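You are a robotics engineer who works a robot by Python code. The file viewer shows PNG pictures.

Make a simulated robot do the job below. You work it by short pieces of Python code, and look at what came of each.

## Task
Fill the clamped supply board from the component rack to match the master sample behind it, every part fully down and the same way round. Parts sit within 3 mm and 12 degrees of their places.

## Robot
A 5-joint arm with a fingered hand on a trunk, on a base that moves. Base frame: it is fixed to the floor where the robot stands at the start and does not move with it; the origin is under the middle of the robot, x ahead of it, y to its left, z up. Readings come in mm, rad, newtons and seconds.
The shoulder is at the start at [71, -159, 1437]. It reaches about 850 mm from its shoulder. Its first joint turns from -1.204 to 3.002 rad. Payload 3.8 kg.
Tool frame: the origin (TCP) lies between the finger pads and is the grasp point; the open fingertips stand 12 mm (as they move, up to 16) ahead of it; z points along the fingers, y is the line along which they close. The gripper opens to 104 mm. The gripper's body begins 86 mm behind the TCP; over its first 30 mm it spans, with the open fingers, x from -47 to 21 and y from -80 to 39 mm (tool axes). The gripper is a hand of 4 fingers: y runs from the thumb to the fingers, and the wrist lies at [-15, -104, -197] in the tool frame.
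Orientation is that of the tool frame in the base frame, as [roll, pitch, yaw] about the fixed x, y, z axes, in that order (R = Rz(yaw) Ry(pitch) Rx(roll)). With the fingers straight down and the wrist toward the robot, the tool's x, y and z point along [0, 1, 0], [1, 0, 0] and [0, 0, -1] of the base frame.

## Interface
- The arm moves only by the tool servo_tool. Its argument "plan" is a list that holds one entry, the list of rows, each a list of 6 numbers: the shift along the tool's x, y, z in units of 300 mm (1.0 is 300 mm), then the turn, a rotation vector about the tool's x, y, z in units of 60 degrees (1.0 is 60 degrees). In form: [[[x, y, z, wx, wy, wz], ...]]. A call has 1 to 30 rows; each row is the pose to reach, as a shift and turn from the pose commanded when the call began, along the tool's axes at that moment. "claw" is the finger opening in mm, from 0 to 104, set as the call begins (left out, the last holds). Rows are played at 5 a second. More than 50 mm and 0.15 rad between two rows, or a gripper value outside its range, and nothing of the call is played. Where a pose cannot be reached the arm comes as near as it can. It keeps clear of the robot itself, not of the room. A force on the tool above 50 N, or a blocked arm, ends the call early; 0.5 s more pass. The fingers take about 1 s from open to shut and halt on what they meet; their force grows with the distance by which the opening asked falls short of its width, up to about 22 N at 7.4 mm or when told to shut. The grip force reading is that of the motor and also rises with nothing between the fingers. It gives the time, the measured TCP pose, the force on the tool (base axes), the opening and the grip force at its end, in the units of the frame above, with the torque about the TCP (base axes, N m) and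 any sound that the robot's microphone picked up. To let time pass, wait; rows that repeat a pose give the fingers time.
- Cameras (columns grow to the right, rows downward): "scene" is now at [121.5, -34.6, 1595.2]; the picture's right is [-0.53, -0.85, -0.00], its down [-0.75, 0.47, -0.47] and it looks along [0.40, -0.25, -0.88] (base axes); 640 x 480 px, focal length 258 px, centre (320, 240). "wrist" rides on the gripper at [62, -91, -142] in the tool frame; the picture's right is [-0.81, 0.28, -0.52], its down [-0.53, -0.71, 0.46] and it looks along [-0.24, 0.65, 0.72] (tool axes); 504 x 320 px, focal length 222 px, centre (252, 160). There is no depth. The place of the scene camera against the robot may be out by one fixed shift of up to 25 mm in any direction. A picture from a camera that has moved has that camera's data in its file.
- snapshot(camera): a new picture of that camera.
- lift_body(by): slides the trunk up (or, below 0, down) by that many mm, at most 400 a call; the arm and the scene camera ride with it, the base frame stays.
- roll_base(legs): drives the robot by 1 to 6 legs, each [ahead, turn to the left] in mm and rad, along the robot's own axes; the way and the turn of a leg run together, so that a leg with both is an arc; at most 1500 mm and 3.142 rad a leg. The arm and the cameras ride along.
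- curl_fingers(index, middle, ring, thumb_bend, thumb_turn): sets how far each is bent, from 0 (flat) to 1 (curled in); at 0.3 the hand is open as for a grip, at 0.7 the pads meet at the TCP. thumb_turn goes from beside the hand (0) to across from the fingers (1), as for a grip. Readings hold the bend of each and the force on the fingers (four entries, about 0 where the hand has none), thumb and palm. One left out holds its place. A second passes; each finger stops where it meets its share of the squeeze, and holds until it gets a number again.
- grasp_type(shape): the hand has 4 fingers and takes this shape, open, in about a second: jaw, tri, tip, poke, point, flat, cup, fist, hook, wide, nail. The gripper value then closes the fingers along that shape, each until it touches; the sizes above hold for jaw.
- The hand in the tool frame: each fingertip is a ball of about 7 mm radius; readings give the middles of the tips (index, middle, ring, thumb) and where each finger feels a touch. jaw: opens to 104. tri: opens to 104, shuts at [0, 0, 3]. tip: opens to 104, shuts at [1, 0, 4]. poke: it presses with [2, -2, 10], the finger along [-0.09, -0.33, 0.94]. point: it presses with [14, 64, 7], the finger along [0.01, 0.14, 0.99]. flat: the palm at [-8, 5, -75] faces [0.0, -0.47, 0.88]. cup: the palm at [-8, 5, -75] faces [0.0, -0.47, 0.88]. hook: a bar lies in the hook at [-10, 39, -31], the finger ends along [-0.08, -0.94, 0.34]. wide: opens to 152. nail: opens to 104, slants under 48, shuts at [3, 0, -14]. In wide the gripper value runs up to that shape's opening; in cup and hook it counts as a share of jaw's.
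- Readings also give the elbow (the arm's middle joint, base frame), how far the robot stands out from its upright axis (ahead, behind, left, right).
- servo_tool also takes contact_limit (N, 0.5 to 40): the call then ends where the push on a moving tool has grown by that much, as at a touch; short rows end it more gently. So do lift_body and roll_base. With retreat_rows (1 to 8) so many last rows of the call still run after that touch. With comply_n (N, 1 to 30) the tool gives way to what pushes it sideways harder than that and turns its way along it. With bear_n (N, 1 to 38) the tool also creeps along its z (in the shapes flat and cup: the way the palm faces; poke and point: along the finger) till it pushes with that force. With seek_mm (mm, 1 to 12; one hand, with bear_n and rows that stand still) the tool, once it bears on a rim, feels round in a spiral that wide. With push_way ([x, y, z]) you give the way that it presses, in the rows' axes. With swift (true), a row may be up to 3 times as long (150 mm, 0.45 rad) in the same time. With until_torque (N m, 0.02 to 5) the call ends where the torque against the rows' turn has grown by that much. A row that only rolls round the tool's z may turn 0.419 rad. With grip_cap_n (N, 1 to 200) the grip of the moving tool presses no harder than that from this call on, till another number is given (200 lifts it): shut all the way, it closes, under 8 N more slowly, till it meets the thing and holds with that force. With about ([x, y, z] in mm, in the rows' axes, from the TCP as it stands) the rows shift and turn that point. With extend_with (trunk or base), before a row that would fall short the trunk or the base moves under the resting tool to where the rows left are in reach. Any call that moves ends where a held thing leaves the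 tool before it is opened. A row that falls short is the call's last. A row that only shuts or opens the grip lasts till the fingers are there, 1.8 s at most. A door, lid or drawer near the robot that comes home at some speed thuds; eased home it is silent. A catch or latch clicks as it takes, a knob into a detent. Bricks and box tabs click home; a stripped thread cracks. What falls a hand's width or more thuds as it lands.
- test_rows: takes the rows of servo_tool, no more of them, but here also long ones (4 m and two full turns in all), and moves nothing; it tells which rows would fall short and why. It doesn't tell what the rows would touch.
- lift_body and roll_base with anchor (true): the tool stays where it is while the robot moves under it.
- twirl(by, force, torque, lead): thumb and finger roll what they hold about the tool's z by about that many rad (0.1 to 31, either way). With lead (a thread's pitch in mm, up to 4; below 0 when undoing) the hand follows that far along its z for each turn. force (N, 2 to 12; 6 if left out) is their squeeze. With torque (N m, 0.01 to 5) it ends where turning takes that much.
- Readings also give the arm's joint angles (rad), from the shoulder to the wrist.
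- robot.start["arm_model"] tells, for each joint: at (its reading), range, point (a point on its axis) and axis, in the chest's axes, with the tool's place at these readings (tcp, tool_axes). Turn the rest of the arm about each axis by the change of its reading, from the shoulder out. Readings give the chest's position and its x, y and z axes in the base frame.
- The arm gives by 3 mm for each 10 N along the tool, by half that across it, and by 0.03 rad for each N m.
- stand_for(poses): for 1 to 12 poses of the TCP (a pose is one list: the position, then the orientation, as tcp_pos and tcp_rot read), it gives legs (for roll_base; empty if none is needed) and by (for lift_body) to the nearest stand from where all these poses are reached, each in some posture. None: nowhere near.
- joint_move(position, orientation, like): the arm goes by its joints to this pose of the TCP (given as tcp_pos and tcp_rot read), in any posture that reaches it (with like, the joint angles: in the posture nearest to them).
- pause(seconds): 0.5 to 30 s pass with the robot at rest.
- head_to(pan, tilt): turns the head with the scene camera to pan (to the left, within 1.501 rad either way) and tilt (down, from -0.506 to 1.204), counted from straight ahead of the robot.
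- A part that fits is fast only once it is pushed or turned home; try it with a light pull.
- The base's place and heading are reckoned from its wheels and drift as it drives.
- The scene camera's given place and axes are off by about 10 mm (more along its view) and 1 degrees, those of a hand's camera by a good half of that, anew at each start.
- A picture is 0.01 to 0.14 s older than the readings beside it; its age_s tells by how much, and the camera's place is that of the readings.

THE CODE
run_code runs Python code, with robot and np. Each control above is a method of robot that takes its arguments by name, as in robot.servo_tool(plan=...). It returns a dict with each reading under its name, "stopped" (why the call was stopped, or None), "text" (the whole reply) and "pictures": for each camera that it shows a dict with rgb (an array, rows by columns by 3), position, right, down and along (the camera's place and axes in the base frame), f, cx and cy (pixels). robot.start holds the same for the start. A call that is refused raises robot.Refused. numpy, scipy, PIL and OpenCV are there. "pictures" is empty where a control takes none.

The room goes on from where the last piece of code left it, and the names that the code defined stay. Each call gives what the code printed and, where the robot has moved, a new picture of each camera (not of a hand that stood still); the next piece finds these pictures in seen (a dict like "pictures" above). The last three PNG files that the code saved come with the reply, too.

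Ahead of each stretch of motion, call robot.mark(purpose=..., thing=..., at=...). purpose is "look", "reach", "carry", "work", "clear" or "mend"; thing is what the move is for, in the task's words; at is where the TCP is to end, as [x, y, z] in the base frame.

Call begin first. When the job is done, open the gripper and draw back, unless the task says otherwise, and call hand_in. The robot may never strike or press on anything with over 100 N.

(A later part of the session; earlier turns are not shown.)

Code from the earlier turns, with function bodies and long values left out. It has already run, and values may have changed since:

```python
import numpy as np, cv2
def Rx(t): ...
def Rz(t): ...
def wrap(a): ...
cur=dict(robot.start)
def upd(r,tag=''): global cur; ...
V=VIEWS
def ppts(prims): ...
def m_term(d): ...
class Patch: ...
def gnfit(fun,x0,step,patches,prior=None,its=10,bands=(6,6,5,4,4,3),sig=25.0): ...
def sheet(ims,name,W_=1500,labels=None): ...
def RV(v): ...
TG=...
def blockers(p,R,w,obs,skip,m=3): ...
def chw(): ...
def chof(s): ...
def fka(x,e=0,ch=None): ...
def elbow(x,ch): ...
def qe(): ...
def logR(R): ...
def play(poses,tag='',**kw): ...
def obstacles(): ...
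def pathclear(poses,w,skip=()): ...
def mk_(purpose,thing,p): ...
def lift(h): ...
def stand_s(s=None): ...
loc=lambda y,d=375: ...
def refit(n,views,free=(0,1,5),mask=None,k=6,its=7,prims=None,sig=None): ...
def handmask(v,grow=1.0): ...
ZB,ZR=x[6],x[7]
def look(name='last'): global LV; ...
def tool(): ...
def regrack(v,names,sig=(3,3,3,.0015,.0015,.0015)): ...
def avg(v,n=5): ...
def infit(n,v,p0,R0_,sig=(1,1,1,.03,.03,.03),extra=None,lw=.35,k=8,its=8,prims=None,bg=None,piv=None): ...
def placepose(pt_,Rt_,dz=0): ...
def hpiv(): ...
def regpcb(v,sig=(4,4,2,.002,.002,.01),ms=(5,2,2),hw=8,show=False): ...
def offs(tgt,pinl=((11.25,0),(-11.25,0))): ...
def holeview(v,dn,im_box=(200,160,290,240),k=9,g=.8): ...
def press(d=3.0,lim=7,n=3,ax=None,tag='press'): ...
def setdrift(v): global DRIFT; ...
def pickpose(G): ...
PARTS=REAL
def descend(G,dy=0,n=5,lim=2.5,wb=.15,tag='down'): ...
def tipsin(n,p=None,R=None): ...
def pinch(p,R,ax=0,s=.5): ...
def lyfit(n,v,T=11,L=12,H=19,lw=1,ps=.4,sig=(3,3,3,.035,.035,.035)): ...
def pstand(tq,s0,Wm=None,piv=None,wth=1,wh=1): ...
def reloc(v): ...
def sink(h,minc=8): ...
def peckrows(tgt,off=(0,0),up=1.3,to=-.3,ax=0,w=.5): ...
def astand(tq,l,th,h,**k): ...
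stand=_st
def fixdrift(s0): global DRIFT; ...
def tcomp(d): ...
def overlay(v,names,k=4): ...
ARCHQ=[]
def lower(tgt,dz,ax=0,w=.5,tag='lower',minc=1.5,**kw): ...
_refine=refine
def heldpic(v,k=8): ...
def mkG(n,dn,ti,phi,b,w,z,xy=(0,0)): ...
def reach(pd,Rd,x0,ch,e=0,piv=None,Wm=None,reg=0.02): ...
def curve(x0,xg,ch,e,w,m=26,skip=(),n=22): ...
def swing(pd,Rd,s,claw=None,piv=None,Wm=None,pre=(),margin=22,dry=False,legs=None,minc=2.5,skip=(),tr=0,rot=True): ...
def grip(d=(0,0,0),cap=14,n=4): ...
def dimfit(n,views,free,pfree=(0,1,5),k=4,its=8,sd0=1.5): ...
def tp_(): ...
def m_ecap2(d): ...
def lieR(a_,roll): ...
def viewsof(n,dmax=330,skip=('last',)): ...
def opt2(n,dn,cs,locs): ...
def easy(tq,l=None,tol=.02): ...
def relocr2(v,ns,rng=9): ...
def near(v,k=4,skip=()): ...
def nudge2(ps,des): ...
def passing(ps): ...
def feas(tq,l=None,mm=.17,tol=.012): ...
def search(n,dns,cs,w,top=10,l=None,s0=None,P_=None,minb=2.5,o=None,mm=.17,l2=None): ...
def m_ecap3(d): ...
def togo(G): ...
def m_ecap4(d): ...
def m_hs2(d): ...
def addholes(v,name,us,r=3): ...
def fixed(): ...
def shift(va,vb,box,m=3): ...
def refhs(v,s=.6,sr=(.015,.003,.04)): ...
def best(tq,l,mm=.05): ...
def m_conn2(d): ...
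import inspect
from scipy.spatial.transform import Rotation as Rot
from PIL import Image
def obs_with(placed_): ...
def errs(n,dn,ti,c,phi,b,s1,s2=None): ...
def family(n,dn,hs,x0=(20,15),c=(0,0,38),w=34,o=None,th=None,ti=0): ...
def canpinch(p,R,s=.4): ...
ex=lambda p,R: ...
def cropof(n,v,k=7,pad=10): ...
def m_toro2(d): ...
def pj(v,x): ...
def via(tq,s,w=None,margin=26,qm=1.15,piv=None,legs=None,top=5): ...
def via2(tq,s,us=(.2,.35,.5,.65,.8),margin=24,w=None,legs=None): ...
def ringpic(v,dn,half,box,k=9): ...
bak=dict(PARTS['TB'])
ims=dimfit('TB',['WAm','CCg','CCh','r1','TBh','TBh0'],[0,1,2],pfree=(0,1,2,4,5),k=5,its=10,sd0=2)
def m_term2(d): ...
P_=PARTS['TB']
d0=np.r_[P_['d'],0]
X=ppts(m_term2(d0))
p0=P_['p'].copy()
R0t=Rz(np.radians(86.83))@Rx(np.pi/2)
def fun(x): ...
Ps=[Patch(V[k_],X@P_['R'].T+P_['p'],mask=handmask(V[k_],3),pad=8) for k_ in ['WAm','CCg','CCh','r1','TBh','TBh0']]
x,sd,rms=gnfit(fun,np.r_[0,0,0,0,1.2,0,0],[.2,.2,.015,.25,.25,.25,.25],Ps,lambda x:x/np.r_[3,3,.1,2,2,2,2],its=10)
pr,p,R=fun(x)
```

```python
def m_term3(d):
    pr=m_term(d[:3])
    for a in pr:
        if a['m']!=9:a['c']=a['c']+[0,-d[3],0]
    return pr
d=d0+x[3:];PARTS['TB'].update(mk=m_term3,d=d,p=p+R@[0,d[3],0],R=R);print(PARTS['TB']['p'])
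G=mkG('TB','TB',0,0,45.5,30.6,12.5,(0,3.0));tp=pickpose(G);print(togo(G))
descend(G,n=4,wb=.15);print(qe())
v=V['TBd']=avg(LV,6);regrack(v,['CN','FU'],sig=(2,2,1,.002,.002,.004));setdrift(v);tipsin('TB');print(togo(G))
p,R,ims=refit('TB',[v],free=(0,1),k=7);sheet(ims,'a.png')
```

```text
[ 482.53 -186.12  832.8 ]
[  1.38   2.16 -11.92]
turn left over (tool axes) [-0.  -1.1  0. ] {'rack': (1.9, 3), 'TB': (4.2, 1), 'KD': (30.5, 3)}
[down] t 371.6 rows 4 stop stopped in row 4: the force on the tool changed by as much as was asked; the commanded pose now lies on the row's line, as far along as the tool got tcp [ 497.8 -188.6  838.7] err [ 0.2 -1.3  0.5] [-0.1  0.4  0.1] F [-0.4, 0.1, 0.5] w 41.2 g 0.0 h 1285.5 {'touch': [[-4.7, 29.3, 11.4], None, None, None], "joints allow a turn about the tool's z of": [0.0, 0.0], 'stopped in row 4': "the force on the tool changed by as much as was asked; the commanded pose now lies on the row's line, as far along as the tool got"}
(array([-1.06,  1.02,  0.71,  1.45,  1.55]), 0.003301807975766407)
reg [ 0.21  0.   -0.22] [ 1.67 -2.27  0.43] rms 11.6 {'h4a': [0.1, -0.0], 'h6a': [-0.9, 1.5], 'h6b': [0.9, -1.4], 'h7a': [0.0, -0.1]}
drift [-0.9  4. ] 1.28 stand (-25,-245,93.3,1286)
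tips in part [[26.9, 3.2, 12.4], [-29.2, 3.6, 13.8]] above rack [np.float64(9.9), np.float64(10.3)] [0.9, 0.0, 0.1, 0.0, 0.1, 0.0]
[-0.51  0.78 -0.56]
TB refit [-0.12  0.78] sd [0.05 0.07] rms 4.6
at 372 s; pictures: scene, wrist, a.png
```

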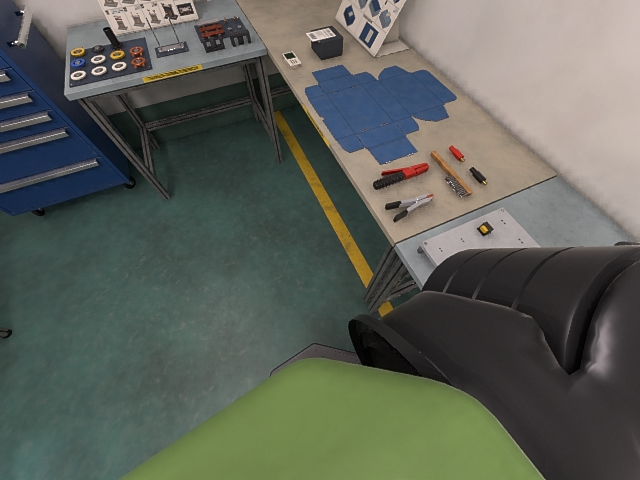

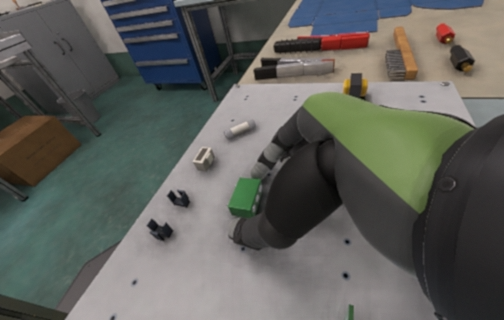

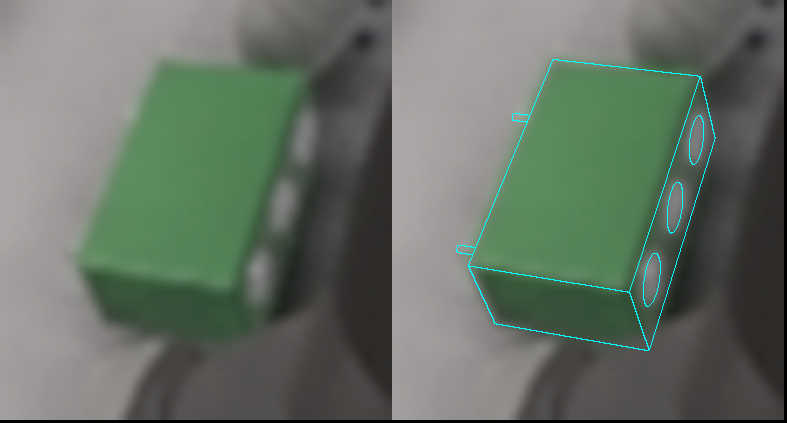

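```python
PARTS['TB']['p'][:2]=p[:2];d=togo(G);print(d);d[2]=.7;d[0]=0
grip(d=d,n=6)
v=V['TBg']=avg(LV,6);regrack(v,['CN','FU'],sig=(1,1,.7,.002,.002,.003));setdrift(v)
p,R,im=lyfit('TB',v,T=13.4,L=14,H=18);HELD=dict(n='TB',p=p,R=R);print(tp_(),cur['touch']);sheet([im],'a.png')
```

```text
[-0.63  1.56 -0.56]
[close] t 373.2 rows 6 stop None tcp [ 497.2 -188.7  839.4] err [-1.1 -1.9  0.2] [-0.2  0.   0.1] F [0.3, -0.4, -0.4] w 25.6 g 14.4 h 1285.5 {'mean force': [0.21, -0.27, 0.28], 'touch': [[-0.2, 13.3, 3.6], None, None, [-0.1, -18.3, 3.1]], "joints allow a turn about the tool's z of": [0.0, 0.0]}
[13.4, 0.0, 0.1, 0.1, 13.3, 0.0] [[-0.4, 17.2, 4.4], [-1.1, -22.6, 2.7]]
reg [ 0.84  1.03 -0.69] [ 2.85 -0.99 -0.71] rms 6.6 {'h4a': [-0.0, 0.0], 'h7a': [0.1, -0.1]}
drift [-0.1  5.6] 1.19 stand (-24,-243,93.2,1286)
TB infit [ 0.44 -2.58 -0.05  0.08 -4.63 -0.02] sd [0.1  0.14 0.2  0.66 0.63 0.41] rms 5.0
rack, pinch [-0.62 -0.63  0.75 -0.24]
tips in part [[20.0, 2.4, 13.3], [-19.8, 3.0, 15.2]] above rack [np.float64(9.4), np.float64(10.2)] [13.4, 0.0, 0.1, 0.1, 13.3, 0.0]
[array([20.1,  2.4, 13.3]), array([-19.7,   3. ,  15.2])] [[-0.2, 13.3, 3.6], None, None, [-0.1, -18.3, 3.1]]
at 373 s; pictures: scene, wrist, a.png
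```

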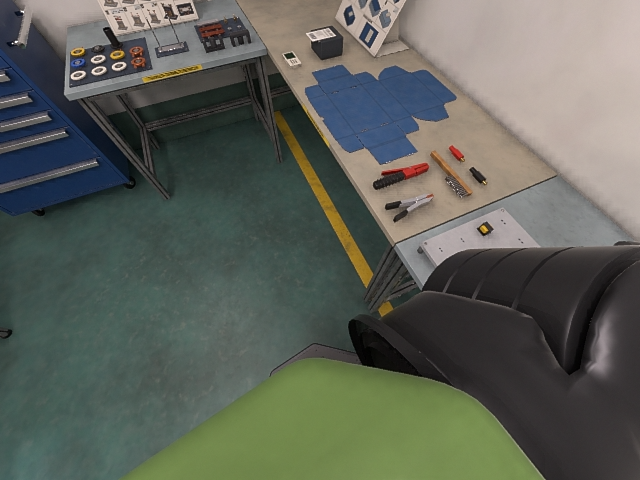

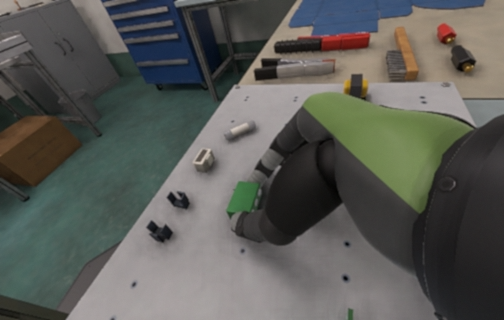

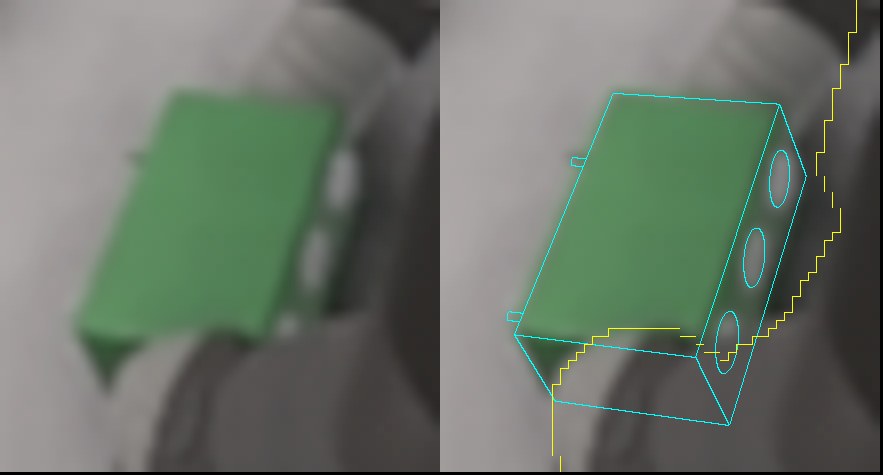

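```python
sc=robot.snapshot(camera='scene')['pictures']['scene'];print(cur['stands out'])
Image.fromarray(sc['rgb'][230:420,230:480]).resize((1250,950),Image.LANCZOS).save('a.png')
print(np.degrees(np.arctan2(-HELD['R'][2,1],-HELD['R'][2,2])),HELD['R'])
s0_=V['s0'];Image.fromarray(s0_['rgb'][230:420,200:450]).resize((1250,950),Image.LANCZOS).save('b.png');print({k:s0_[k] for k in('position','along')})
```

```text
[272.0, 272.0, 309.0, 721.0]
41.551490133279096 [[-0.    0.75 -0.66]
 [ 1.    0.   -0.  ]
 [-0.   -0.66 -0.75]]
{'position': array([ 121.5,  -34.6, 1595.2]), 'along': array([ 0.4 , -0.25, -0.88])}
at 373 s; pictures: a.png, b.png
```

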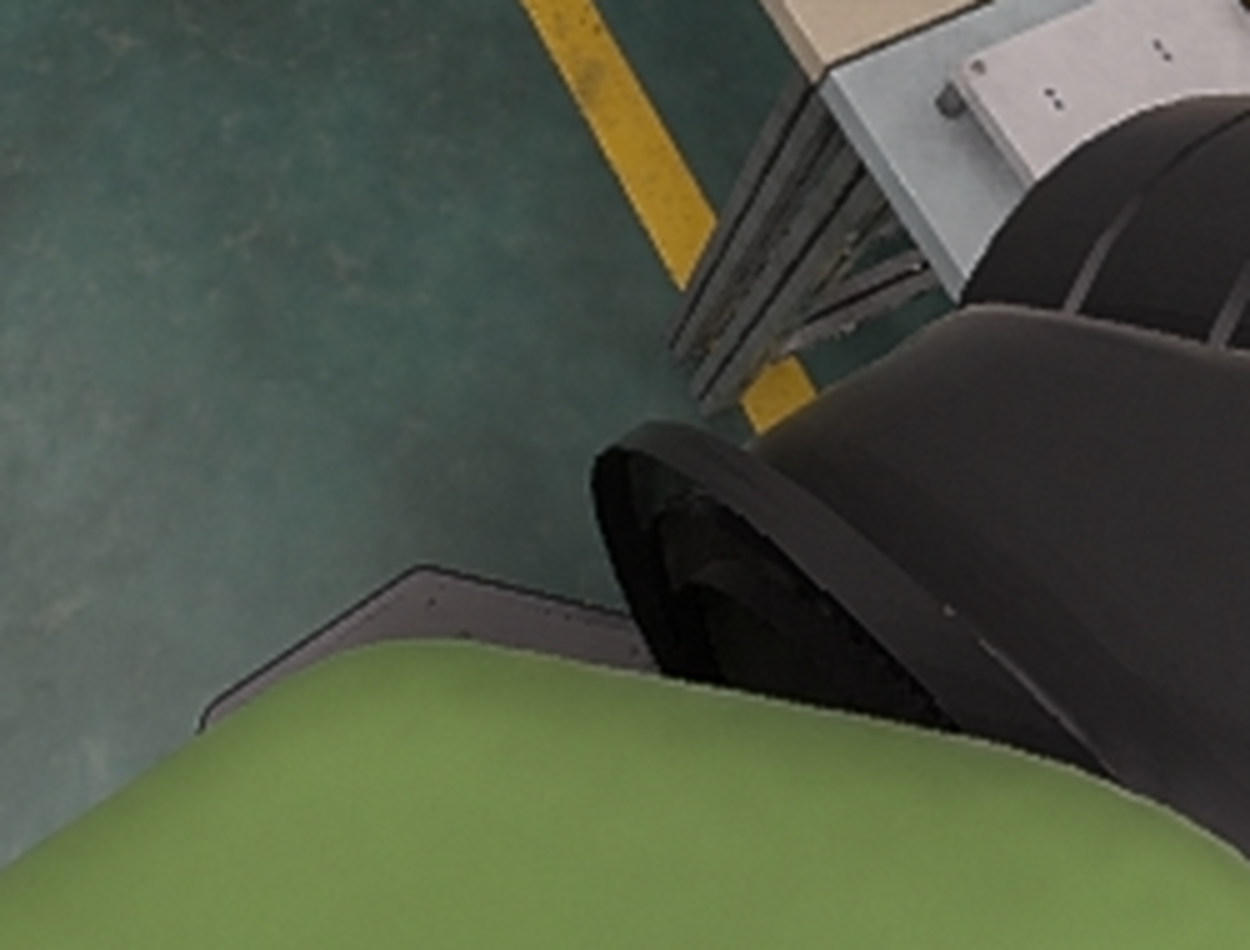

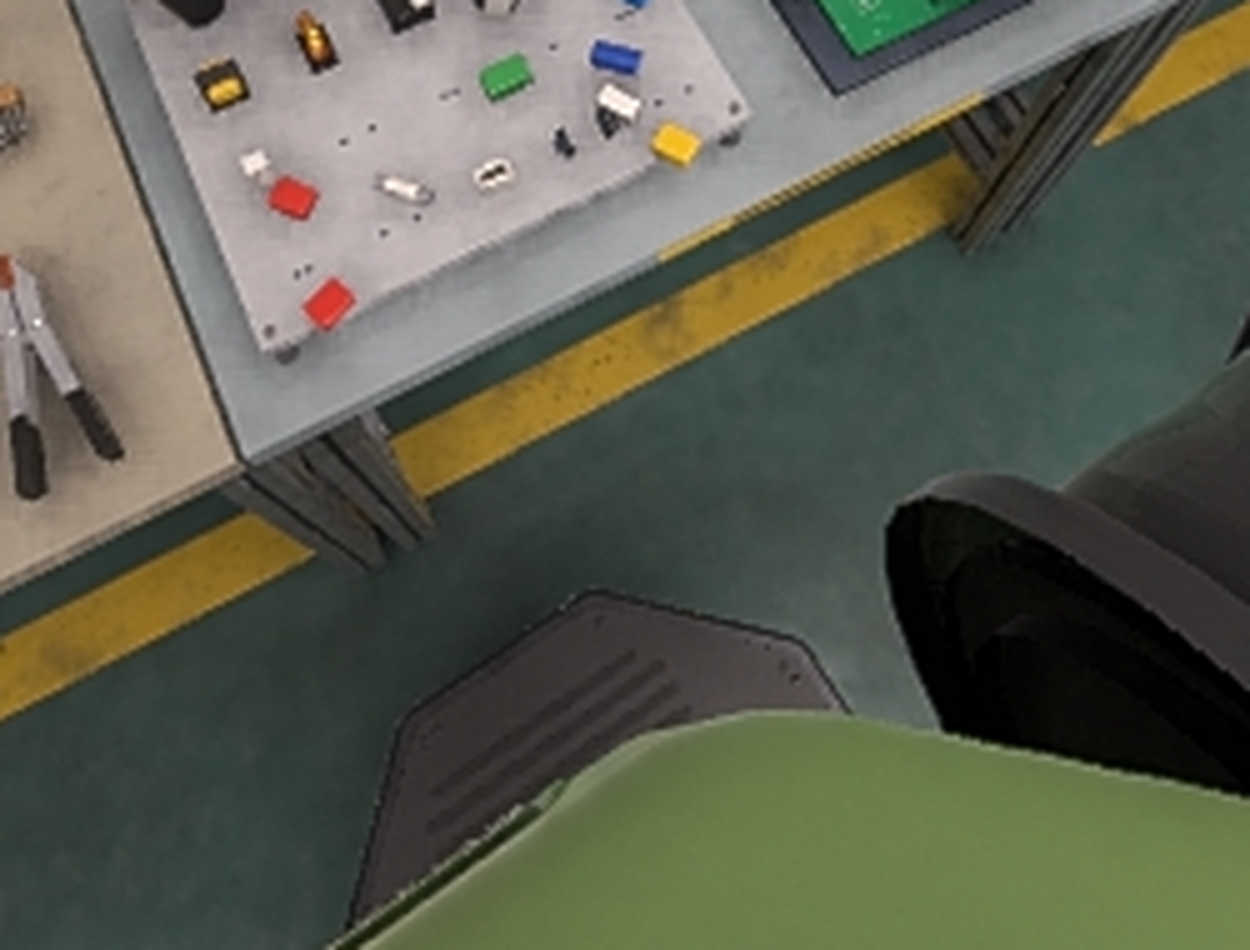

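```python
tgt=TG['TB'][0];tq=placepose(*tgt,3);L1=loc(-68,366)
B=feas(tq,L1,mm=.3);print([(round(B[0][i]),B[1][i],round(B[3][i],2)) for i in np.argsort(-B[3])[:30:2]])
def arclegs(s):
    s0=stand();d=s[:2]-s0[:2];a=np.arctan2(d[1],d[0]);dt=2*wrap(a-s0[2]);L=np.linalg.norm(d)*(dt/2)/np.sin(dt/2);th1=s0[2]+dt
    def f(u):
        if u<.4:
            t=dt*u/.4;k=L/dt;return np.r_[s0[:2]+k*np.array([np.sin(s0[2]+t)-np.sin(s0[2]),np.cos(s0[2])-np.cos(s0[2]+t)]),s0[2]+t,s0[3]]
        return np.r_[s[:2],th1+(s[2]-th1)*(u-.4)/.6,s0[3]]
    return [[float(L),float(dt/1.018)],[0,tcomp(s[2]-th1)]],f
for th,h in((0,1275),(-4,1270),(-8,1265),(-12,1262)):s2=astand(tq,L1,th,h,piv=hpiv(),wth=100)
s2=astand(tq,L1,-2,1272,piv=hpiv(),wth=100);legs=arclegs(s2);print(legs[0])
x0,e=qe()
for h in(1330,1345,1360,1375):
    sw=[]
    for u in np.linspace(0,1,60):su=legs[1](u);su[3]=h;sw.append(fka(x0,e,chof(su)))
    print(h,pathclear(sw,30),sw[-1][0].round(),elbow(x0,chof(su)).round())
```

```text
[(-11, np.float64(1270.0), np.float64(0.76)), (-11, np.float64(1275.0), np.float64(0.75)), (-11, np.float64(1280.0), np.float64(0.74)), (-10, np.float64(1275.0), np.float64(0.74)), (-12, np.float64(1270.0), np.float64(0.73)), (-10, np.float64(1270.0), np.float64(0.73)), (-9, np.float64(1280.0), np.float64(0.73)), (-8, np.float64(1290.0), np.float64(0.72)), (-9, np.float64(1275.0), np.float64(0.72)), (-8, np.float64(1285.0), np.float64(0.71)), (-13, np.float64(1275.0), np.float64(0.7)), (-14, np.float64(1260.0), np.float64(0.7)), (-13, np.float64(1280.0), np.float64(0.69)), (-8, np.float64(1275.0), np.float64(0.69)), (-14, np.float64(1270.0), np.float64(0.68))]
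stand (2,-68,0.0,1278) [-0.25  0.92  1.53 -0.78  0.31] [-0. -0. -0.] elbow [  50. -507. 1071.]
stand (2,-68,-4.0,1283) [-0.11  0.8   1.5  -0.78  0.12] [-0. -0. -0.] elbow [  45. -484. 1044.]
stand (2,-68,-8.0,1282) [-0.01  0.7   1.48 -0.8  -0.05] [-0. -0. -0.] elbow [  45. -465. 1022.]
stand (2,-68,-12.0,1276) [ 0.09  0.6   1.47 -0.82 -0.19] [-0. -0. -0.] elbow [  48. -448. 1000.]
stand (2,-68,-2.0,1282) [-0.18  0.85  1.51 -0.78  0.21] [-0. -0. -0.] elbow [  47. -495. 1057.]
[[178.20347838910095, -0.40599670973027013], [0, -1.2414657296003786]]
1330 {'KD': (23.3, 25), 'rack': (43.9, 0), 'cradle': (51.7, 0)} [  10. -594.  884.] [ -82. -525. 1216.]
1345 {'KD': (34.1, 26), 'rack': (58.9, 0), 'cradle': (62.2, 0)} [  10. -594.  899.] [ -82. -525. 1231.]
1360 {'KD': (46.4, 26), 'cradle': (73.8, 0), 'rack': (73.9, 0)} [  10. -594.  914.] [ -82. -525. 1246.]
1375 {'KD': (59.8, 26), 'cradle': (86.5, 0), 'CN': (88.4, 0)} [  10. -594.  929.] [ -82. -525. 1261.]
at 373 s; pictures: none, as the robot has not moved
```

```python
mk_('carry','terminal block',placepose(*tgt,0)[0])
s2=astand(tq,L1,-3,1282,piv=hpiv(),wth=100);legs=arclegs(s2)
lift(1346)
v=V['TBl']=avg(LV,3);print(cur['finger forces'],cur['gripper_width'],shift(V['TBg'],v,(232,178,264,212),3))
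assert cur['finger forces'][0]>8
s0=stand();r=upd(robot.roll_base(legs=legs[0]),'roll');look();fixdrift(s0);print(r['stopped'],stand_s(),stand_s(s2),cur['finger forces'])
```

```text
stand (2,-68,-3.0,1283) [-0.15  0.82  1.51 -0.78  0.16] [-0. -0. -0.] elbow [  46. -489. 1050.]
lift 60.5 None stand (-25,-243,93.2,1346) tcp [ 496.6 -186.5  899. ]
[12.7, 0.1, 0.0, 0.0, 12.7, 0.0] 24.8 (array([ 0.02, -0.82]), 0.39)
None (-1,-72,-2.0,1346) (2,-68,-3.0,1283) [12.9, 0.0, 0.1, 0.0, 12.9, 0.0]
at 380 s; pictures: scene, wrist
```

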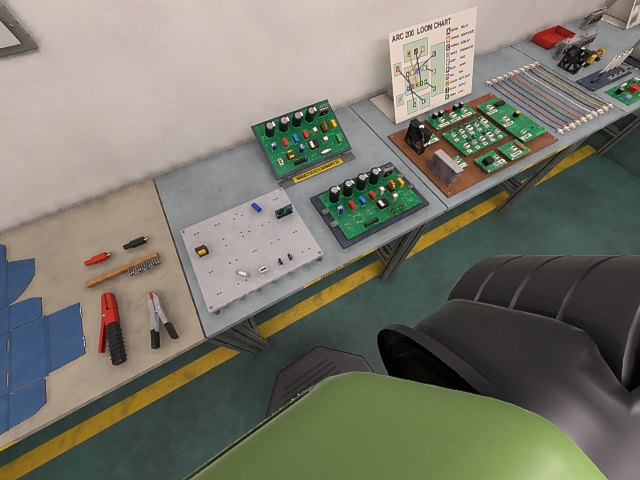

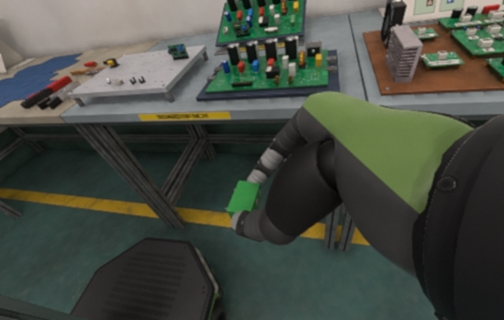

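```python
V['TBf']=avg(LV,5)
s2=pstand(placepose(*tgt,3),(np.degrees(stand()[2]),1282),piv=hpiv(),wth=300)
th=placepose(*tgt,3)
swing(th[0],th[1],s2,piv=hpiv(),rot=False,dry=True);ch=chw();print([fka(x,0,ch)[0].round() for x in ARCHQ[::8]])
```

```text
stand (-1,-72,-2.0,1279) [-0.17  0.85  1.52 -0.8   0.2 ] [0. 0. 0.]
swing raise 0 q [-0.17  0.85  1.53 -0.8   0.2 ] sweep {'TO': (56.4, 0), 'FY': (57.1, 0), 'WA': (60.0, 0)} path {'table': (24.7, 36), 'pcb': (27.1, 41), 'clampR2': (49.6, 50)} rows 19
[array([   9., -595.,  900.]), array([  81., -617.,  864.]), array([ 154., -642.,  841.]), array([ 222., -663.,  831.]), array([ 281., -679.,  832.]), array([ 329., -685.,  840.]), array([ 368., -683.,  854.]), array([ 400., -672.,  875.])]
at 380 s; pictures: none, as the robot has not moved
```

```python
import functools
curve0=curve
def swingm(*a,m=26,**k):
    global curve
    curve=functools.partial(curve0,m=m)
    try:return swing(*a,**k)
    finally:curve=curve0
swingm(th[0],th[1],s2,piv=hpiv(),rot=False,dry=True,m=55);ch=chw();print([fka(x,0,ch)[0].round() for x in ARCHQ[::8]]);print(np.array(ARCHQ)[::8])
assert min(fka(x,0,ch)[0][2] for x in ARCHQ)>852
swingm(th[0],th[1],s2,piv=hpiv(),rot=False,m=55)
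v=V['TBv']=avg(LV,5);reloc(v);PL=((10,0),(-10,0));offs(tgt,PL)
sheet([heldpic(v,10),heldpic(V['TBf'],10)],'a.png')
```

```text
swing raise 0 q [-0.17  0.85  1.53 -0.8   0.2 ] sweep {'TO': (56.4, 0), 'FY': (57.1, 0), 'WA': (60.0, 0)} path {'bench2': (52.0, 41), 'pcb': (54.5, 42), 'table': (55.2, 36)} rows 20
[array([   9., -595.,  900.]), array([  82., -634.,  876.]), array([ 151., -664.,  867.]), array([ 215., -685.,  863.]), array([ 274., -702.,  864.]), array([ 324., -713.,  869.]), array([ 366., -709.,  875.]), array([ 400., -682.,  882.])]
[[-1.07  1.03  0.73  1.44  1.55]
 [-1.    1.13  0.83  1.19  1.38]
 [-0.96  1.22  0.95  0.95  1.22]
 [-0.89  1.28  1.07  0.69  1.05]
 [-0.79  1.26  1.18  0.39  0.87]
 [-0.63  1.19  1.29  0.07  0.67]
 [-0.44  1.06  1.4  -0.29  0.47]
 [-0.24  0.9   1.49 -0.66  0.27]]
swing raise 0 q [-0.17  0.85  1.53 -0.8   0.2 ] sweep {'TO': (56.4, 0), 'FY': (57.1, 0), 'WA': (60.0, 0)} path {'bench2': (52.0, 41), 'pcb': (54.5, 42), 'table': (55.2, 36)} rows 20
nudge ['10/9', '10/5', '10/3', '5/6']
[swing] t 384.1 rows 20 stop None tcp [ 410.1 -667.   886.4] err [-0.2  0.1 -0.2] [0.  0.1 0.2] F [0.4, 0.0, -0.2] w 24.0 g 14.2 h 1348.0 {'touch': [[0.2, 13.9, 3.6], None, None, [0.4, -17.3, 3.0]], "joints allow a turn about the tool's z of": [0.0, 0.0]}
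regpcb [-0.83 -4.65 -0.15] [-0.2 -0.4  1.8] n 227 res 0.07
drift [-0.3 -0.3] -0.36 stand (-1,-77,-1.9,1348)
leads vs holes (part axes) [[-0.39, -4.33, 64.88], [-0.39, -4.43, 64.92]] tilt/yaw [0.  0.1 0.3]
at 384 s; pictures: scene, wrist, a.png
```

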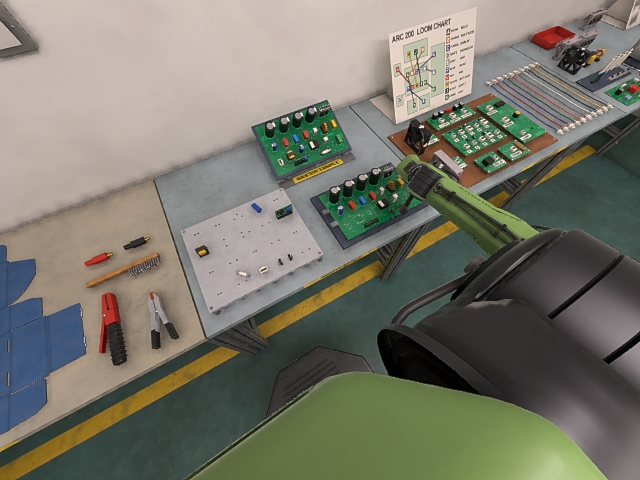

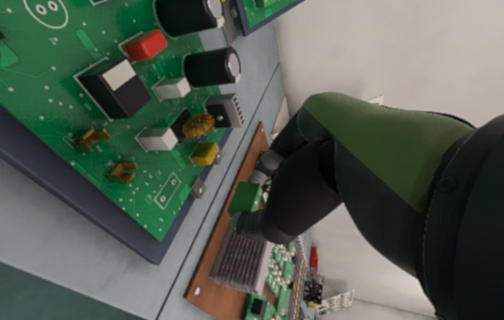

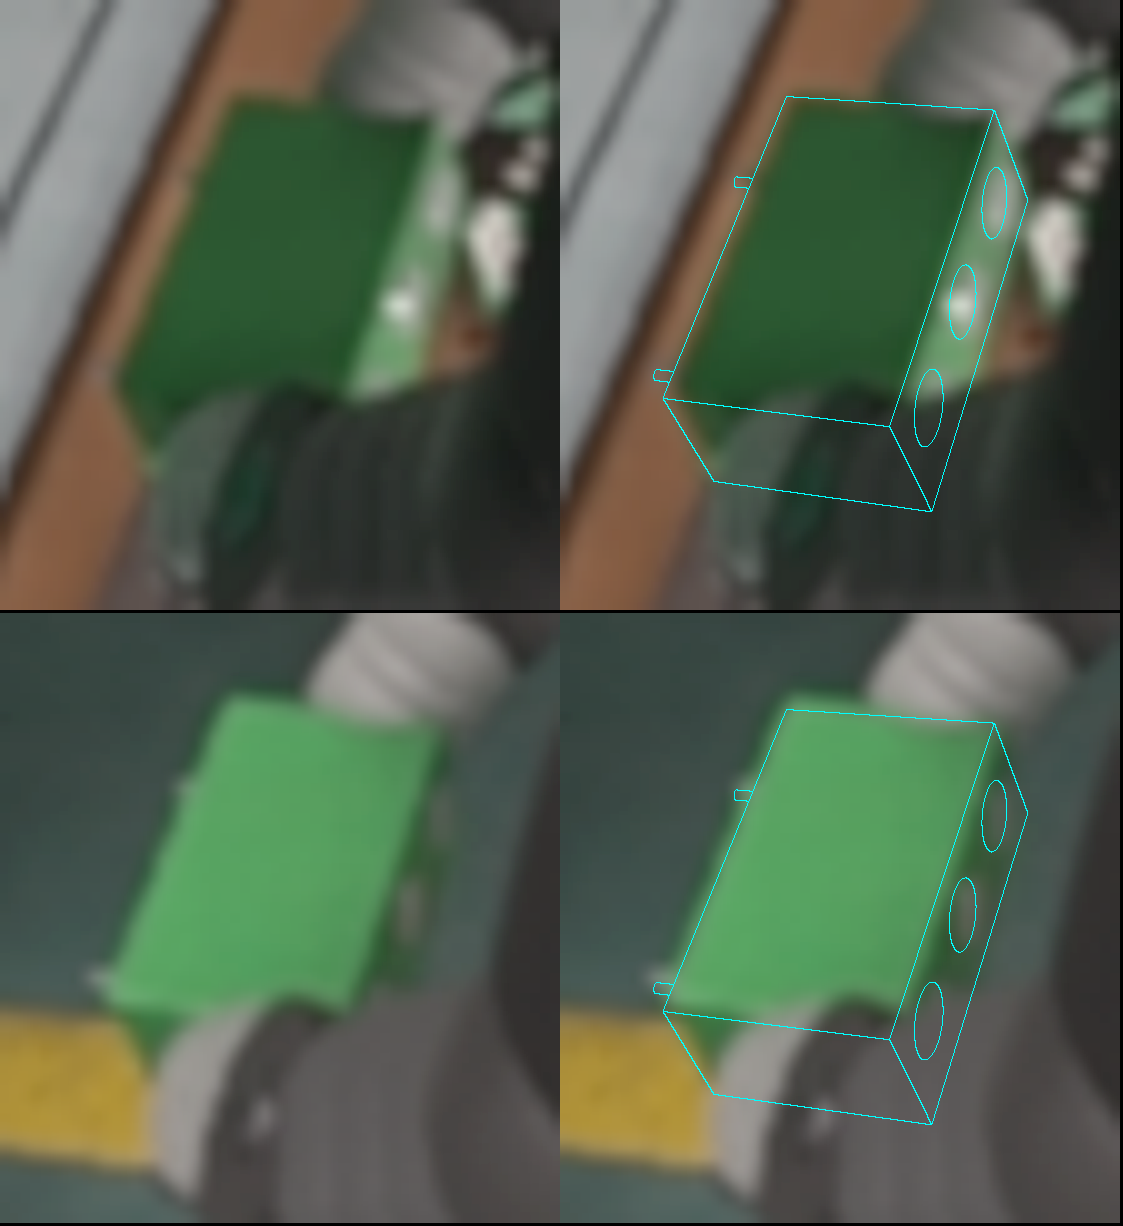

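```python
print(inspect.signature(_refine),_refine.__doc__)
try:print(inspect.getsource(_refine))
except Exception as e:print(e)
for k in('TBf','TBv'):
    p,R,im=infit('TB',V[k],HELD['p'],HELD['R'],sig=(.7,.7,.7,.03,.05,.03),lw=.6,extra=lambda p,R:pinch(p,R,0,.4));print((p+R@[0,0,-5]).round(2),(HELD['p']+HELD['R']@[0,0,-5]).round(2))
for h in(1275,1280,1285,1290,1295):
    s_=stand();s_[3]=h;tq=placepose(*tgt,3);x_,p_,R_=reach(*tq,qe()[0],chof(s_),0,hpiv());print(h,np.degrees(tgt[1].T@logR(R_@tq[1].T)).round(1))
```

```text
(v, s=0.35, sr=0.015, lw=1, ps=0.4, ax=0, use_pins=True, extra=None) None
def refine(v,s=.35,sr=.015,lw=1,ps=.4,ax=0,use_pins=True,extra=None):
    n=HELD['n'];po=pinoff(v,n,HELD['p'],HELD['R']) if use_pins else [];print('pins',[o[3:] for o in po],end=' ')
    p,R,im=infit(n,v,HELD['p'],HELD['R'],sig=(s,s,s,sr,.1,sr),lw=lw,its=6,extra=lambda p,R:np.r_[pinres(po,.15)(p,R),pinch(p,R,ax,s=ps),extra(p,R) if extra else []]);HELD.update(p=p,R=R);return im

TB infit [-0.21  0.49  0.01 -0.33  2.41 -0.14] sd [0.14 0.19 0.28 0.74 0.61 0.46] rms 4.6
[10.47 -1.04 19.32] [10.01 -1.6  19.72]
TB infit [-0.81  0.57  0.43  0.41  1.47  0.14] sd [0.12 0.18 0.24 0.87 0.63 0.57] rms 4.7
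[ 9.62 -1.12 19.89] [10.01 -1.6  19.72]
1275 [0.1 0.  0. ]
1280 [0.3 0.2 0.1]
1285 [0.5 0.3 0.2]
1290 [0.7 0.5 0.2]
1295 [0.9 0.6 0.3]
at 384 s; pictures: none, as the robot has not moved
```

```python
HELD['p']=(HELD['p']+p)/2;HELD['R']=RV(logR(R@HELD['R'].T)/2)@HELD['R']
sink(1348-57,minc=4)
v=V['TBp0']=avg(LV,8);reloc(v);offs(tgt,PL)
sheet([heldpic(v,9),holeview(v,'TB',(200,165,270,235),10)],'a.png')
```

```text
sink -57 {'pcb': (7.9, 11), 'clampR2': (14.8, 11), 'TO': (15.1, 11)}
lift -57.0 None stand (-2,-77,-1.9,1288) tcp [ 409.4 -671.4  829.9]
regpcb [-0.05  0.33 -0.35] [-0.2 -0.3 -0.1] n 162 res 0.06
drift [-1.2 -0.6] -0.36 stand (-3,-78,-1.9,1288)
leads vs holes (part axes) [[-0.41, -4.13, 8.22], [-0.41, -4.16, 8.28]] tilt/yaw [0.7 0.2 0.1]
at 385 s; pictures: scene, wrist, a.png
```

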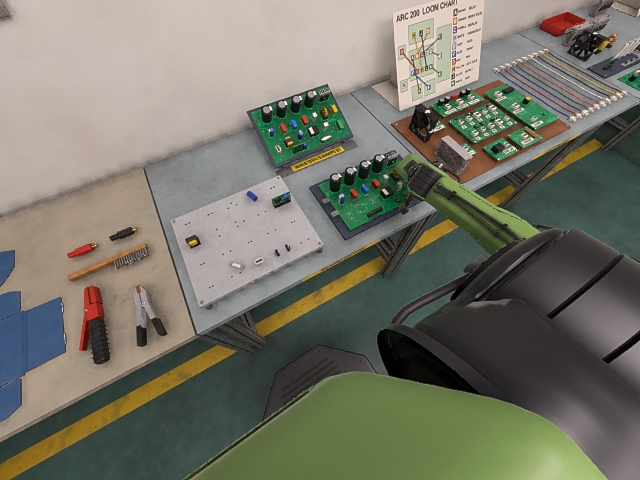

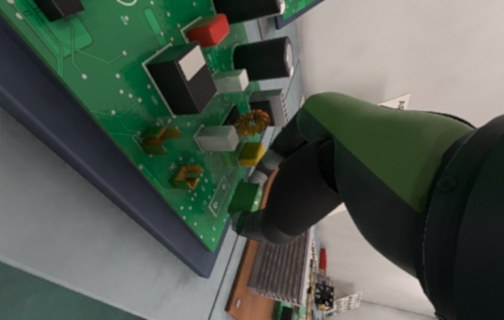

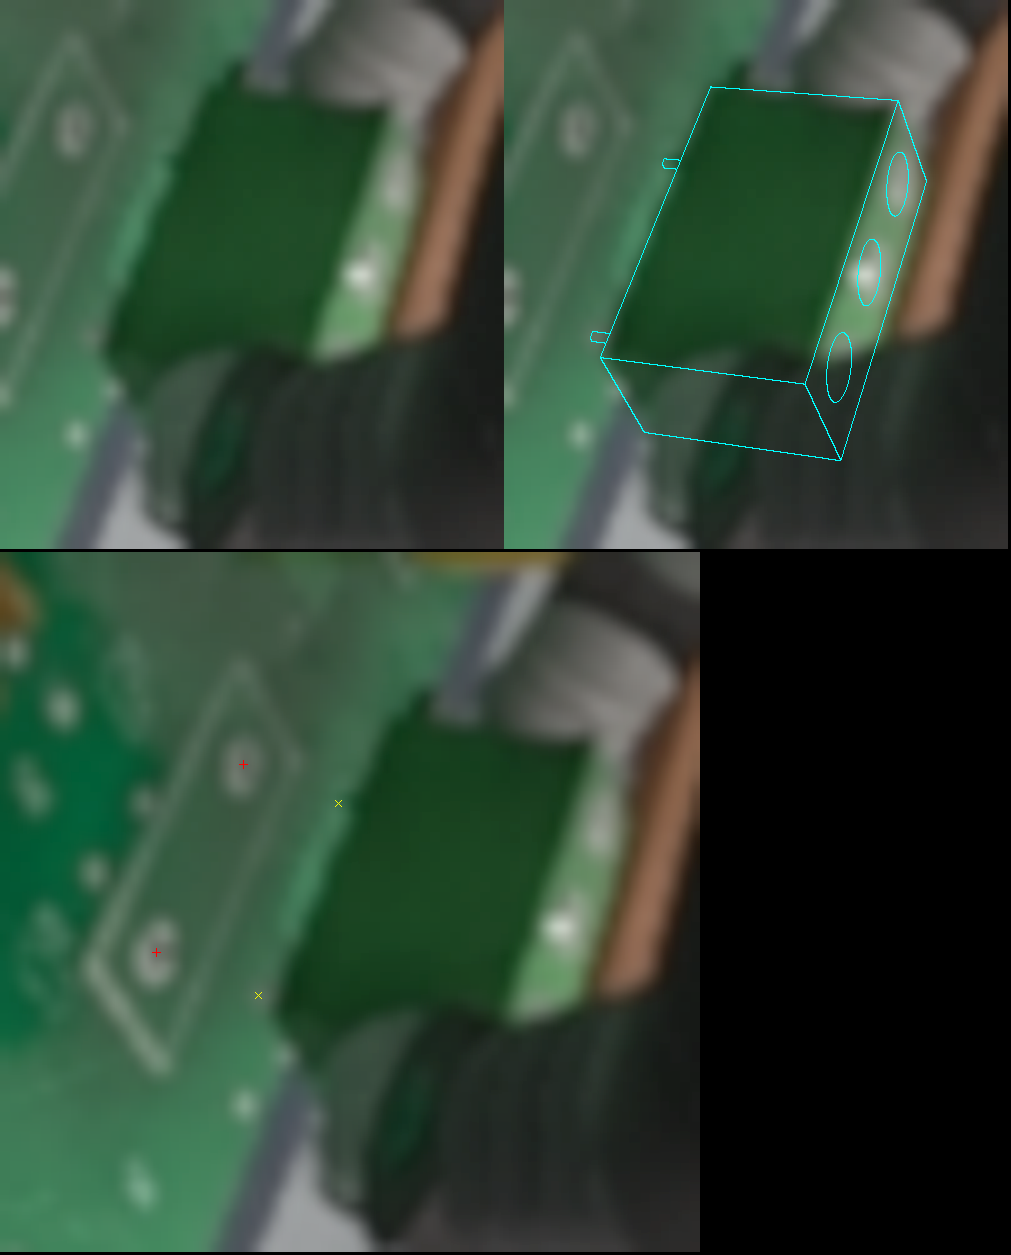

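```python
lower(tgt,8,ax=0,w=.8)
v=V['TBp']=avg(LV,8);d=regpcb(v);setdrift(v);offs(tgt,PL)
p,R,im=infit('TB',v,HELD['p'],HELD['R'],sig=(.5,.5,.5,.02,.03,.02),lw=.8,extra=lambda p,R:pinch(p,R,0,.4));print((p+R@[0,0,-5]).round(2),(HELD['p']+HELD['R']@[0,0,-5]).round(2))
sheet([im,holeview(v,'TB',(200,165,270,235),10)],'a.png');print(tp_())
```

```text
residual turn [1.1 0.5 0.1]
{'pcb': (2.9, 2), 'TO': (10.4, 2), 'table': (12.9, 2)}
[lower] t 386.1 rows 3 stop None tcp [ 409.2 -668.   823.2] err [-1.  -0.8 -1.2] [-0.   0.3  0. ] F [0.3, -0.3, -0.4] w 24.0 g 13.9 h 1288.3 {'touch': [[0.0, 13.9, 4.1], None, None, [0.1, -18.0, 2.6]], "joints allow a turn about the tool's z of": [0.0, 0.0]}
regpcb [1.53 0.5  0.26] [ 0.2 -1.  -0.7] n 152 res 0.08
drift [ 0.1 -0.2] -0.41 stand (-1,-78,-1.9,1288)
leads vs holes (part axes) [[0.44, -0.34, 1.99], [0.44, -0.37, 2.22]] tilt/yaw [1.1 0.7 0.1]
TB infit [-0.19  0.18  0.31  0.47  2.95  0.25] sd [0.11 0.19 0.25 0.83 0.7  0.46] rms 4.4
[10.46 -1.27 19.59] [ 9.82 -1.36 19.81]
[array([20.6,  3.8, 12.8]), array([-19.5,   3.1,  14.2])]
at 386 s; pictures: scene, wrist, a.png
```

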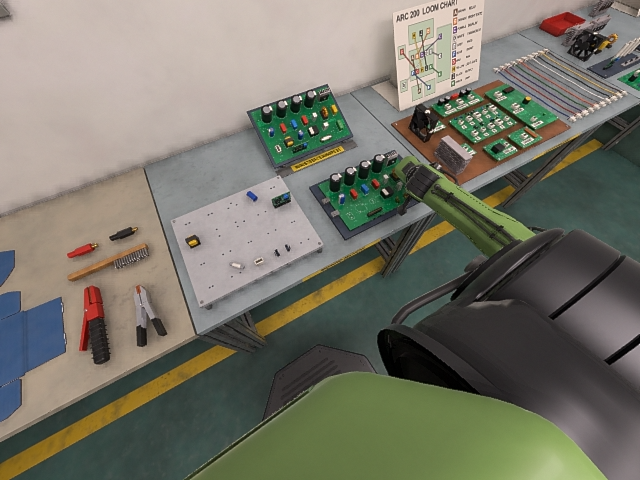

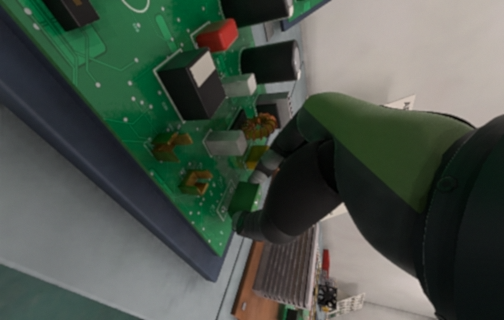

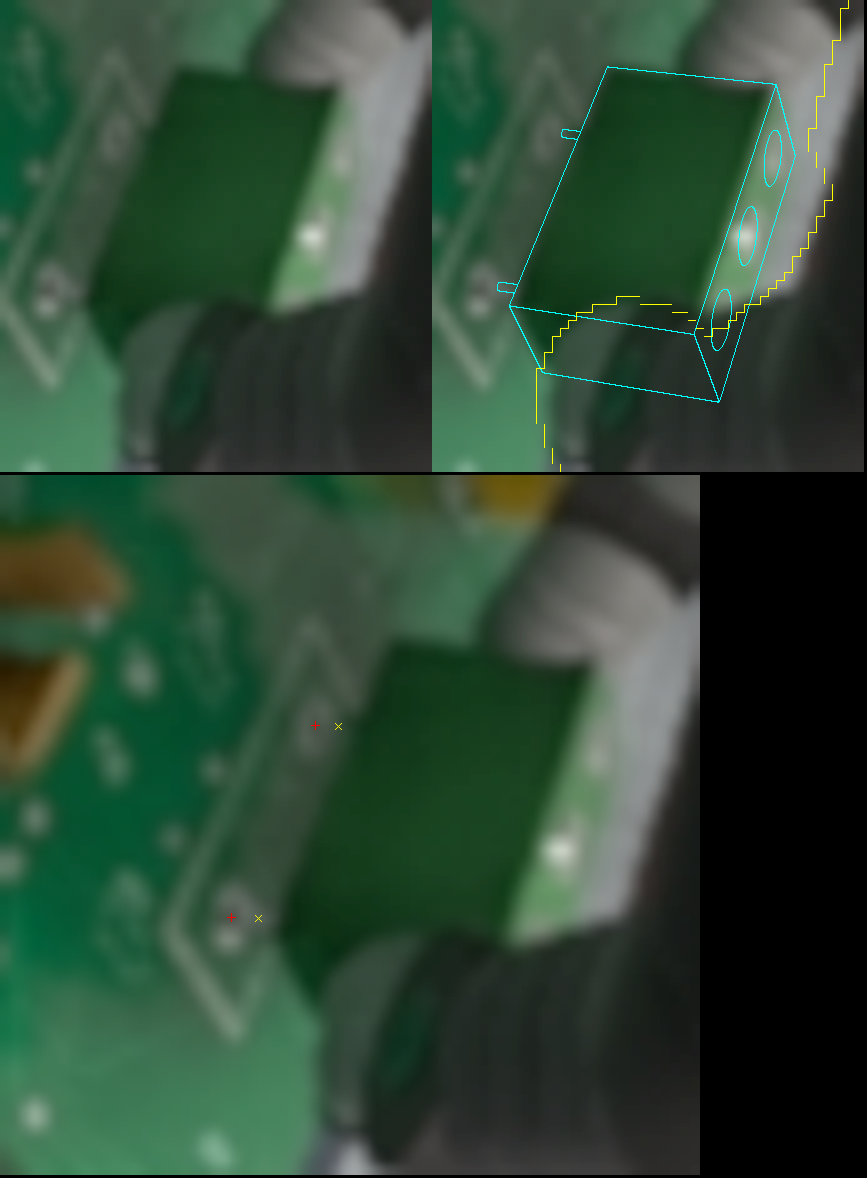

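```python
HELD['p']=HELD['p']*.25+p*.75;HELD['R']=RV(logR(R@HELD['R'].T)*.75)@HELD['R'];offs(tgt,PL)
r=play(peckrows(tgt,(0,0),up=1.4,ax=0,w=.8),'peck',contact_limit=2)
v=V['TBs']=avg(LV,6);d=regpcb(v);setdrift(v);offs(tgt,PL);print(r.get('heard'),cur['contact_force'],cur['finger forces'])
sheet([heldpic(v,9),holeview(v,'TB',(200,165,270,235),10)],'a.png')
```

```text
leads vs holes (part axes) [[0.5, 0.07, 1.77], [0.5, 0.17, 2.05]] tilt/yaw [ 3.3  0.8 -0.3]
residual turn [3.2 1.3 0.3]
[peck] t 387.6 rows 5 stop None tcp [ 408.9 -667.6  816.8] err [-1.4 -0.1  0.5] [ 0.1 -0.1 -0.2] F [-0.3, -0.4, 0.6] w 23.8 g 14.1 h 1288.3 {'touch': [[0.2, 14.2, 3.7], None, None, [-0.6, -17.8, 2.8]], "joints allow a turn about the tool's z of": [0.0, 0.0]}
regpcb [0.91 0.48 0.11] [ 0.4 -0.3  0.1] n 151 res 0.1
drift [ 1.  -0.3] -0.39 stand (-1,-77,-1.9,1288)
leads vs holes (part axes) [[-0.46, 0.49, -4.9], [-0.45, 0.43, -4.49]] tilt/yaw [3.4 1.2 0.1]
None [-0.3, -0.4, 0.6] [13.3, 0.0, 0.0, 0.1, 12.7, 0.1]
at 388 s; pictures: scene, wrist, a.png
```

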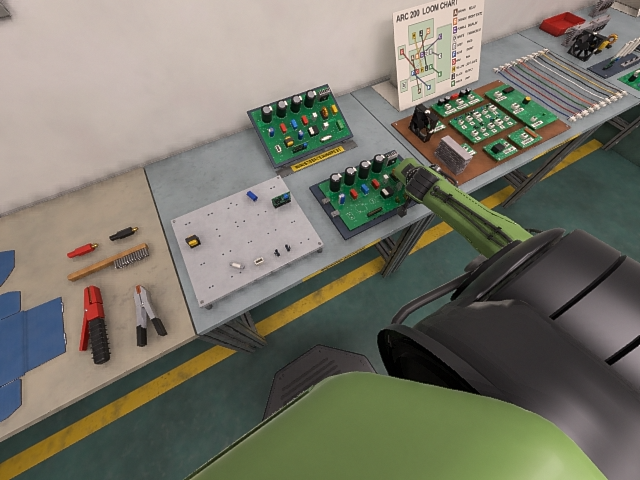

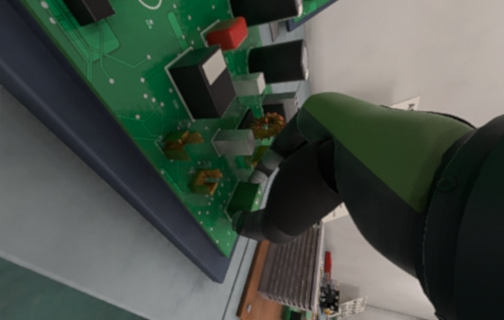

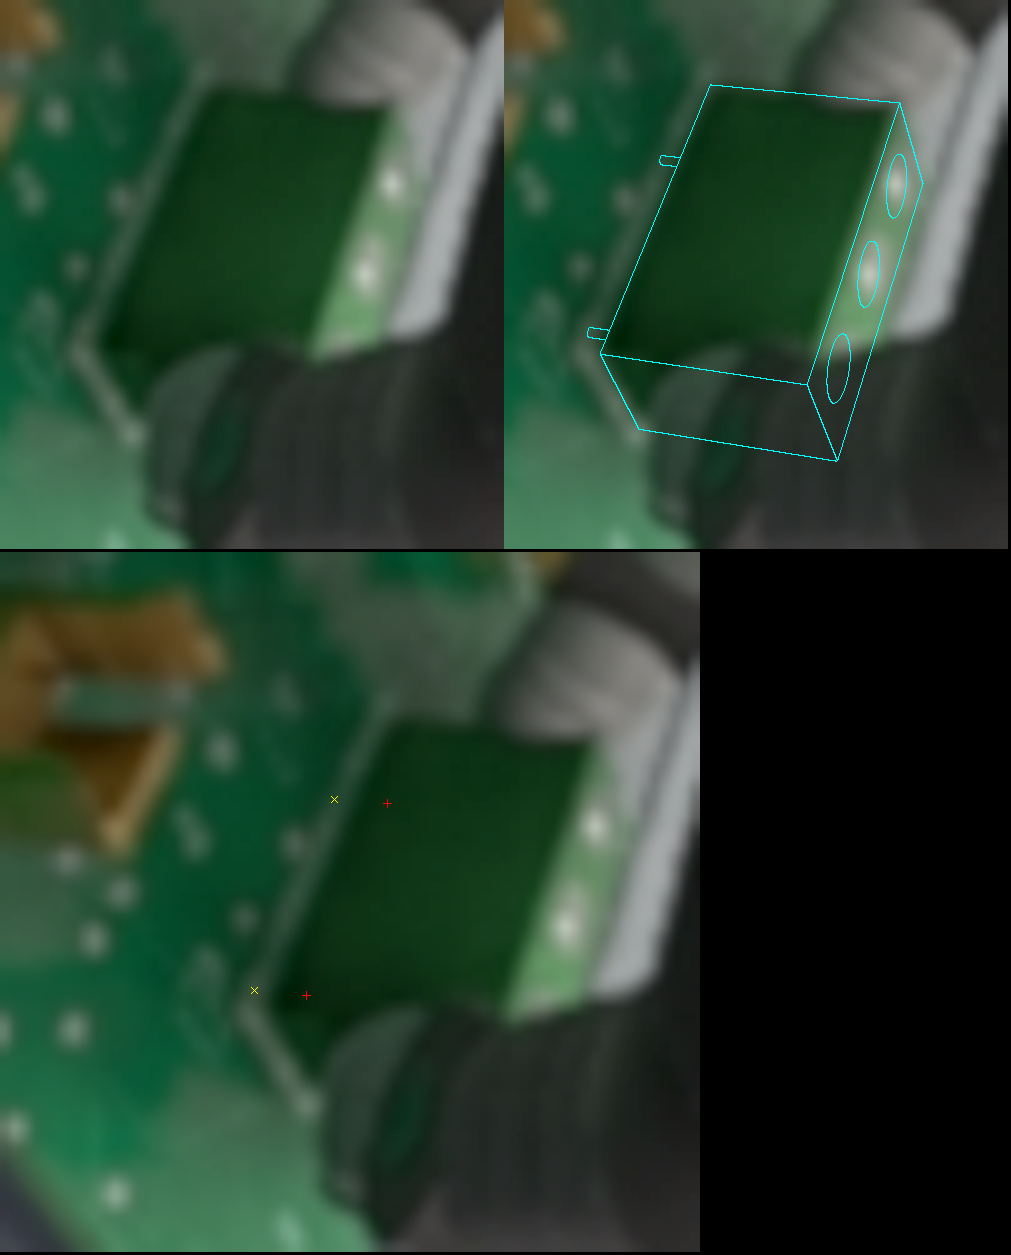

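```python
mk_('work','terminal block',tool()[0]-[0,0,1])
r=press(3,4.5);print(r.get('heard'));cur.pop('heard',None)
v=avg(LV,4);d=regpcb(v);setdrift(v);offs(tgt,PL);print(cur['finger forces'],cur['touch'])
pt,Rt=tool();o=obstacles()
for w_ in(34,36,38):print(w_,blockers(pt,Rt,w_,o,('TB',),10),blockers(pt+[0,0,10],Rt,w_,o,('TB',),10),blockers(pt+[0,0,20],Rt,w_,o,('TB',),10))
sheet([heldpic(v,9)],'a.png')
```

```text
[press] t 388.5 rows 3 stop None tcp [ 410.3 -668.6  816.1] err [ 0.4 -1.4  2.3] [-0.3 -0.1  0.1] F [-0.8, 1.6, 3.3] w 23.3 g 13.9 h 1289.0 {'touch': [[0.8, 13.6, 4.0], None, None, [0.6, -16.9, 2.9]], "joints allow a turn about the tool's z of": [0.0, 0.0]}
None
regpcb [-0.36  1.04  0.22] [ 0.8 -0.5 -0.8] n 141 res 0.09
drift [-0.2  0.8] -0.38 stand (-1,-75,-1.9,1289)
leads vs holes (part axes) [[-0.41, 0.01, -5.45], [-0.4, -0.07, -5.09]] tilt/yaw [3.3 1.1 0.2]
[13.2, 0.0, 0.0, 0.0, 13.4, 0.0] [[0.8, 13.6, 4.0], None, None, [0.6, -16.9, 2.9]]
34 {'pcb': 6, 'TO': 3} {'TO': 10} {}
36 {'pcb': 6, 'TO': 3} {'TO': 10} {}
38 {'pcb': 6, 'TO': 3} {'TO': 9} {}
at 389 s; pictures: scene, wrist, a.png
```

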